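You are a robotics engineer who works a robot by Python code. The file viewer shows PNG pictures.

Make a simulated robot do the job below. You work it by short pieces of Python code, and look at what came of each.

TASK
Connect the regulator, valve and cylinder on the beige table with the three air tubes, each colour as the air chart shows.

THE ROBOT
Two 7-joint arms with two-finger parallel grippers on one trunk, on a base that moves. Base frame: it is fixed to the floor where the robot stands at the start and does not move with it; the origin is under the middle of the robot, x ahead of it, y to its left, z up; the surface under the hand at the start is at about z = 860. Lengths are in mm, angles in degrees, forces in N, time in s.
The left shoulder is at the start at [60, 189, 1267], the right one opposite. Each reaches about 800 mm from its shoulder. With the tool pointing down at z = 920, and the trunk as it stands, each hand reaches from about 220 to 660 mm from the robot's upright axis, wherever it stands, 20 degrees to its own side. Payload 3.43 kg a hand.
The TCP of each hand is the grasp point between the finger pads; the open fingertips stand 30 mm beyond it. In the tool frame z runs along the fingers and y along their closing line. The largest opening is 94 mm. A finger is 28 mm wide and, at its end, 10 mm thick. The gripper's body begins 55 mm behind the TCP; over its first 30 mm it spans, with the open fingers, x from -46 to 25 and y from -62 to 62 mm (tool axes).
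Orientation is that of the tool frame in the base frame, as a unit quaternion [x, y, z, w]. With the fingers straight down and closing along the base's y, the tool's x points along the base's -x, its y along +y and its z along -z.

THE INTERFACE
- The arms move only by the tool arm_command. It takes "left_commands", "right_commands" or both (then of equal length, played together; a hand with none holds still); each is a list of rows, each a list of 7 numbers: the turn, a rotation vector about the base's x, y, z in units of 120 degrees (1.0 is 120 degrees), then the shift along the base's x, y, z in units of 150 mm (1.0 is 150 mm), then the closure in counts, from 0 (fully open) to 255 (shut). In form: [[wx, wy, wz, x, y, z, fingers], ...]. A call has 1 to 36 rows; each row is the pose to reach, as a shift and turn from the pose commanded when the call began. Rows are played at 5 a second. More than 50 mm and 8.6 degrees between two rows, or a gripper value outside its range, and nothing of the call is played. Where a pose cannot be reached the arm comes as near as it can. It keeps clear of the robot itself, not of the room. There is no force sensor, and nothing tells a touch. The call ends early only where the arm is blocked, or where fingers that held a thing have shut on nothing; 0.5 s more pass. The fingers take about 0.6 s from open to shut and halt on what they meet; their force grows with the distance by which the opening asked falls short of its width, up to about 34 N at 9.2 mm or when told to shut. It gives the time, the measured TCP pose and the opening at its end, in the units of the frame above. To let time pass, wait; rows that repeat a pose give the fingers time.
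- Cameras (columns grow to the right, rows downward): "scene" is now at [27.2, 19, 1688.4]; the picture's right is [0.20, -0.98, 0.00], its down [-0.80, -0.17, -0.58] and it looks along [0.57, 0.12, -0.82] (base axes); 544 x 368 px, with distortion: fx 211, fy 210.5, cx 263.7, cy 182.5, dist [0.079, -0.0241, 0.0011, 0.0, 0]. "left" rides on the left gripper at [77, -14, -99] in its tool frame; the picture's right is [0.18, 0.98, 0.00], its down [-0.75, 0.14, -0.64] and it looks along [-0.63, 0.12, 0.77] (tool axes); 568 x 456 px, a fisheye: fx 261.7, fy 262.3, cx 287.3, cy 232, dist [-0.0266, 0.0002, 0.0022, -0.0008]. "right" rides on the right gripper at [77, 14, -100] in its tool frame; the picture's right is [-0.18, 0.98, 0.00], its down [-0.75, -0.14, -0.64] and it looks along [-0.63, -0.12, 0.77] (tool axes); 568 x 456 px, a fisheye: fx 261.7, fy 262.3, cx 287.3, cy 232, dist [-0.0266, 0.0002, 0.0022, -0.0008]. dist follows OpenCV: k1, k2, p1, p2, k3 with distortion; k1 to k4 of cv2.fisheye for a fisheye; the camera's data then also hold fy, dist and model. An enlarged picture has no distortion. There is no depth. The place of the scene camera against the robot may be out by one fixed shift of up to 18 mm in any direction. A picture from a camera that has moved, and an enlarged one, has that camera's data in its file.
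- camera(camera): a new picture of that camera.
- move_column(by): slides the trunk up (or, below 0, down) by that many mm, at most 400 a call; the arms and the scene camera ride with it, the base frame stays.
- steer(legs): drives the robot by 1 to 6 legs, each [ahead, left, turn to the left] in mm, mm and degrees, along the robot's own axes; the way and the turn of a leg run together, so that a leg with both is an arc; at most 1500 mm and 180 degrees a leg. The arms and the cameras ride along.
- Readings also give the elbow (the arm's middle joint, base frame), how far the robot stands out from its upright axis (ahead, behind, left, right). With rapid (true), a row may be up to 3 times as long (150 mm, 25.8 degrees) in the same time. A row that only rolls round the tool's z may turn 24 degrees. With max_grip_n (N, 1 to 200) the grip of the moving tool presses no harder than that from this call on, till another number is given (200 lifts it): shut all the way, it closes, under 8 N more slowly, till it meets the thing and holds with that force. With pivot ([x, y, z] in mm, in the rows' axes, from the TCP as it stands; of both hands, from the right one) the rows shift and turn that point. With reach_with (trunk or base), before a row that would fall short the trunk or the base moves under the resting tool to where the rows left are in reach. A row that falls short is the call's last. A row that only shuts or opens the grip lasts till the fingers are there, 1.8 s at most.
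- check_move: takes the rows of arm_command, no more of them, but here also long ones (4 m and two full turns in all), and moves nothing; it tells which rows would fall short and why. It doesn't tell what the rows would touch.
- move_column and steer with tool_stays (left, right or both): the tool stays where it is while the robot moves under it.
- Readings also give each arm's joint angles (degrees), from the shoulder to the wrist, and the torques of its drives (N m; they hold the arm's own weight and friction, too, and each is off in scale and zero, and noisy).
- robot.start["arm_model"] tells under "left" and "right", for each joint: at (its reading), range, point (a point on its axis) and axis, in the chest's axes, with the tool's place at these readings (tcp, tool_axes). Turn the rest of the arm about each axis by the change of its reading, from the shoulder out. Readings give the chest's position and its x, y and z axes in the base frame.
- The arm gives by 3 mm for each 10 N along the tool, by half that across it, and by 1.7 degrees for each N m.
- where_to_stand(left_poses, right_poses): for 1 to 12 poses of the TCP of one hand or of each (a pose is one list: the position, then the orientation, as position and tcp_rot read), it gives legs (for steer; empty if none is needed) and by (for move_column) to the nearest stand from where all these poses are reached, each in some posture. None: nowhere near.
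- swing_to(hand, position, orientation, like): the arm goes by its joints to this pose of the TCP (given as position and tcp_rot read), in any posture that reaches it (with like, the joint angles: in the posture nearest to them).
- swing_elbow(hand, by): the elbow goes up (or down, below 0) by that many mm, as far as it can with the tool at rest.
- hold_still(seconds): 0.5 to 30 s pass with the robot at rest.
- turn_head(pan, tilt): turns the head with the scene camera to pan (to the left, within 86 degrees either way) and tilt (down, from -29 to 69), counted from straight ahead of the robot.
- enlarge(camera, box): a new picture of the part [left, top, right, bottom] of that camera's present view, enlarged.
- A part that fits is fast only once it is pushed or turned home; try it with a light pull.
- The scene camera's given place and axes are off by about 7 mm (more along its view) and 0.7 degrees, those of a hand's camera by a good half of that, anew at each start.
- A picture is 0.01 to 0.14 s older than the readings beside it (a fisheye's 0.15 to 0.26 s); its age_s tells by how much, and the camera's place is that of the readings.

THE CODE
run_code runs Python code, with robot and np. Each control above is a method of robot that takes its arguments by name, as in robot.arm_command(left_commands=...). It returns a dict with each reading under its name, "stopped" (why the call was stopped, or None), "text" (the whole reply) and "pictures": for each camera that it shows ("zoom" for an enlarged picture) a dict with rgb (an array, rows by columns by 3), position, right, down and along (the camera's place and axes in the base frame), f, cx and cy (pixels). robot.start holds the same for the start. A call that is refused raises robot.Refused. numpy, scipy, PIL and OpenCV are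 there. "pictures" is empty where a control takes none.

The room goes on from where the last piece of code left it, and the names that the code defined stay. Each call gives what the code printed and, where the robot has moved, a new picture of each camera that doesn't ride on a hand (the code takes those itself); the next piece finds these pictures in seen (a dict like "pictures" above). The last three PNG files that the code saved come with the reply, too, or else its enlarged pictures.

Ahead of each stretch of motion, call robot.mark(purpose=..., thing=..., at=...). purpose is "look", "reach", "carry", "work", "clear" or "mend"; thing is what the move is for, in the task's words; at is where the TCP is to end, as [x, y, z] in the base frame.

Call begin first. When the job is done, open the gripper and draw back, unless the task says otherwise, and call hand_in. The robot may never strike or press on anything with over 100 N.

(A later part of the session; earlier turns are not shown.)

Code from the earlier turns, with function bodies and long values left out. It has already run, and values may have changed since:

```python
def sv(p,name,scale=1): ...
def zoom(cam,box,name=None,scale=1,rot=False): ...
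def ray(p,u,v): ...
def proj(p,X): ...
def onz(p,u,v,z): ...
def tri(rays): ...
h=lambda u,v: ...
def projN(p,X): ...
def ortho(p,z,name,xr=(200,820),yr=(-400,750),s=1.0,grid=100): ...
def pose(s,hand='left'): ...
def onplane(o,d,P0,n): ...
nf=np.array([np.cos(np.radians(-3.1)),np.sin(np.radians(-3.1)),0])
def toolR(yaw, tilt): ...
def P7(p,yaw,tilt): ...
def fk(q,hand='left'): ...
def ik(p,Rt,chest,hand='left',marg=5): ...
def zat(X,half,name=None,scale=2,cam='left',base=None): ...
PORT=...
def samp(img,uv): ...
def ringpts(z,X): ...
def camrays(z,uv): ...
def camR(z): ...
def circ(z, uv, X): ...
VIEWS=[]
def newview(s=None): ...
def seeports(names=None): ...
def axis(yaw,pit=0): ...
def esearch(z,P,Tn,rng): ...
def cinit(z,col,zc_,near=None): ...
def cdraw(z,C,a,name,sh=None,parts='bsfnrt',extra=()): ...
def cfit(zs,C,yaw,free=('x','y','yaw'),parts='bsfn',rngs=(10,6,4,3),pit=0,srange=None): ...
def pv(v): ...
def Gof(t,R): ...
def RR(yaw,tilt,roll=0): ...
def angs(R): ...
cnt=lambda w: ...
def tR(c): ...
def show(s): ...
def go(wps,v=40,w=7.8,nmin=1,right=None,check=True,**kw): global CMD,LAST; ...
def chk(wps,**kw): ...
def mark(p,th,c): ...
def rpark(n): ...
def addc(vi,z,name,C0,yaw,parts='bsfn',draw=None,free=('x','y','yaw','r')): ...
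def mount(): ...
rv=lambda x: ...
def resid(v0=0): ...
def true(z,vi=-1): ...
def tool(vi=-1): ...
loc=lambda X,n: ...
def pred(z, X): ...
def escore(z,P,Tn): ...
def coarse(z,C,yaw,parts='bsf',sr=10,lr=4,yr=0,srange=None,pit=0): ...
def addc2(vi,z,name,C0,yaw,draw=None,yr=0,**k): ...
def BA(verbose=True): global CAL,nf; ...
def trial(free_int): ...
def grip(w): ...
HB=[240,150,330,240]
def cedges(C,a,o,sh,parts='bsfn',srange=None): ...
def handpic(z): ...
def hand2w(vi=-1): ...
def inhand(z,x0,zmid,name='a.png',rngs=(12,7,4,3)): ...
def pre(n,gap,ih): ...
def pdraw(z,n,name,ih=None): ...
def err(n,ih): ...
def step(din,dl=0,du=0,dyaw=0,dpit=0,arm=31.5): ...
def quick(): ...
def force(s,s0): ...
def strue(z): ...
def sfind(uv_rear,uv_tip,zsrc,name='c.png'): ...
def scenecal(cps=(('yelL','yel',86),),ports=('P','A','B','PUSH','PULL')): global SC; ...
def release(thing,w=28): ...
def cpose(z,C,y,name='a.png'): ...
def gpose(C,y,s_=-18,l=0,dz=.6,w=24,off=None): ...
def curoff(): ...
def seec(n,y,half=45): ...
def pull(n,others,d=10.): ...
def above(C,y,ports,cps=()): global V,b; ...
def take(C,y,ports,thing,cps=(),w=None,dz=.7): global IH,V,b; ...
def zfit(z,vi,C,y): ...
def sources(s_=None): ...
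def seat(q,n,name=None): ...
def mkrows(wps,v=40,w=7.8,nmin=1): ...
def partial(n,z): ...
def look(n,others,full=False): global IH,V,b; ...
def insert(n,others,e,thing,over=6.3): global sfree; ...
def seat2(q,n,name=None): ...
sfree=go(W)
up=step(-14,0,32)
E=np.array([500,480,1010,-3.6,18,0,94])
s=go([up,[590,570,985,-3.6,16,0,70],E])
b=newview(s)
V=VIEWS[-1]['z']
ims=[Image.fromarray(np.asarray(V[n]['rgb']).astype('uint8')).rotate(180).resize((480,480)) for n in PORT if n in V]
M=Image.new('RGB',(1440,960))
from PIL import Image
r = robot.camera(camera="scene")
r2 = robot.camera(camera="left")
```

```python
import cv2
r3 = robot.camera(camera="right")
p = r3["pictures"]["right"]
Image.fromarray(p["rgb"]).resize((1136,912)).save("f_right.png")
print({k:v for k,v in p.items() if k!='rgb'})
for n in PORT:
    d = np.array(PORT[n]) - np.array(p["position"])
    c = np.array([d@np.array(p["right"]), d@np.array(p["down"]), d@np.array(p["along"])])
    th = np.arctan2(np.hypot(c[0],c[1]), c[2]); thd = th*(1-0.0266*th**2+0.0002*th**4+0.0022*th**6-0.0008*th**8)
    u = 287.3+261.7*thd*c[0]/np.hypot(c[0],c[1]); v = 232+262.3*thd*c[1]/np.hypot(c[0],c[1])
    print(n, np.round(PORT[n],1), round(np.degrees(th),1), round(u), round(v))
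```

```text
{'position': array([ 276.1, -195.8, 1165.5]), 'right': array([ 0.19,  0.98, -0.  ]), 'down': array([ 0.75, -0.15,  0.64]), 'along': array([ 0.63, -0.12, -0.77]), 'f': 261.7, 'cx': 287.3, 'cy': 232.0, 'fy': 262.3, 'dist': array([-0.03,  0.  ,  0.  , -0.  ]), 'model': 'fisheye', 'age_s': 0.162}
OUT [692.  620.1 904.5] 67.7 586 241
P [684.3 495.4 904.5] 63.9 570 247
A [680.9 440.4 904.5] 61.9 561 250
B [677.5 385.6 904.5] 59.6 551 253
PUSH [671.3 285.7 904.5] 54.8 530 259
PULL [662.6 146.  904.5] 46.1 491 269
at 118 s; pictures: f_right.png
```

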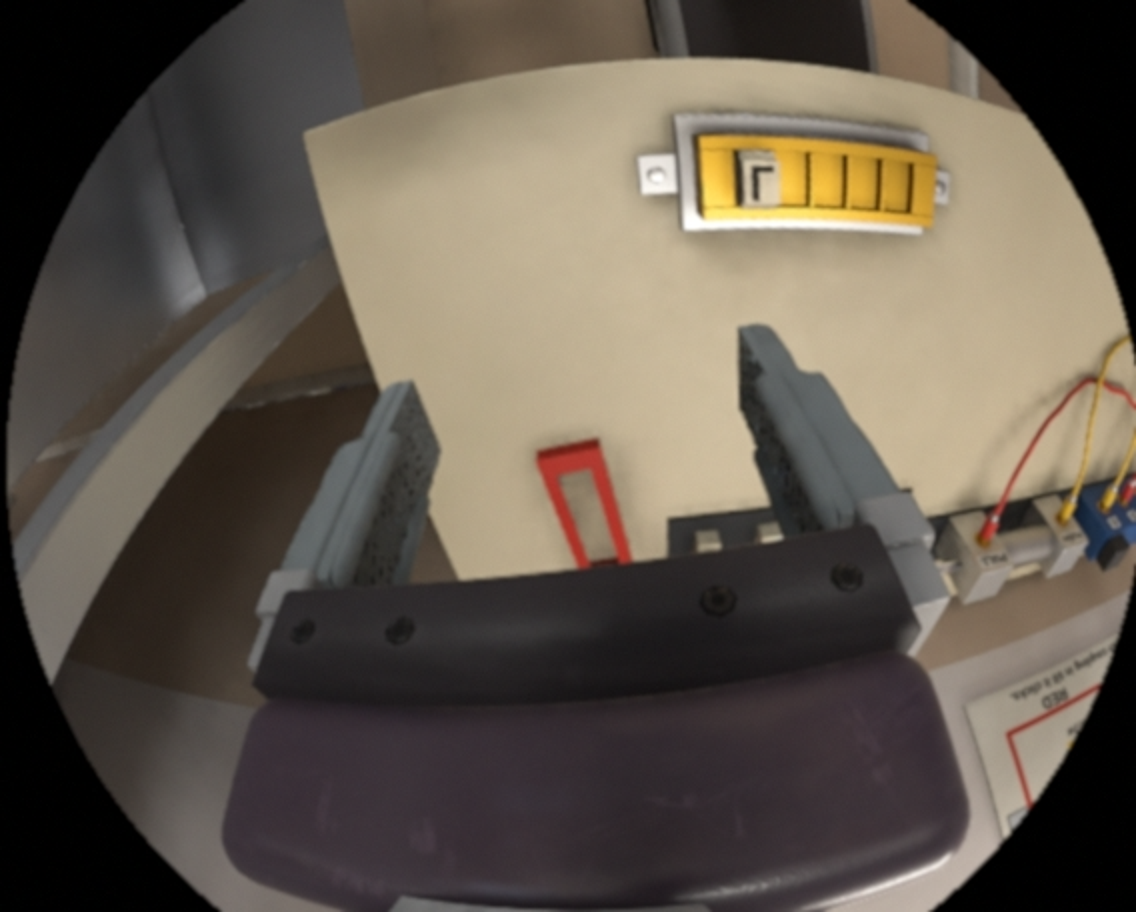

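Request:
hand_in()

```text
Handed in.
```

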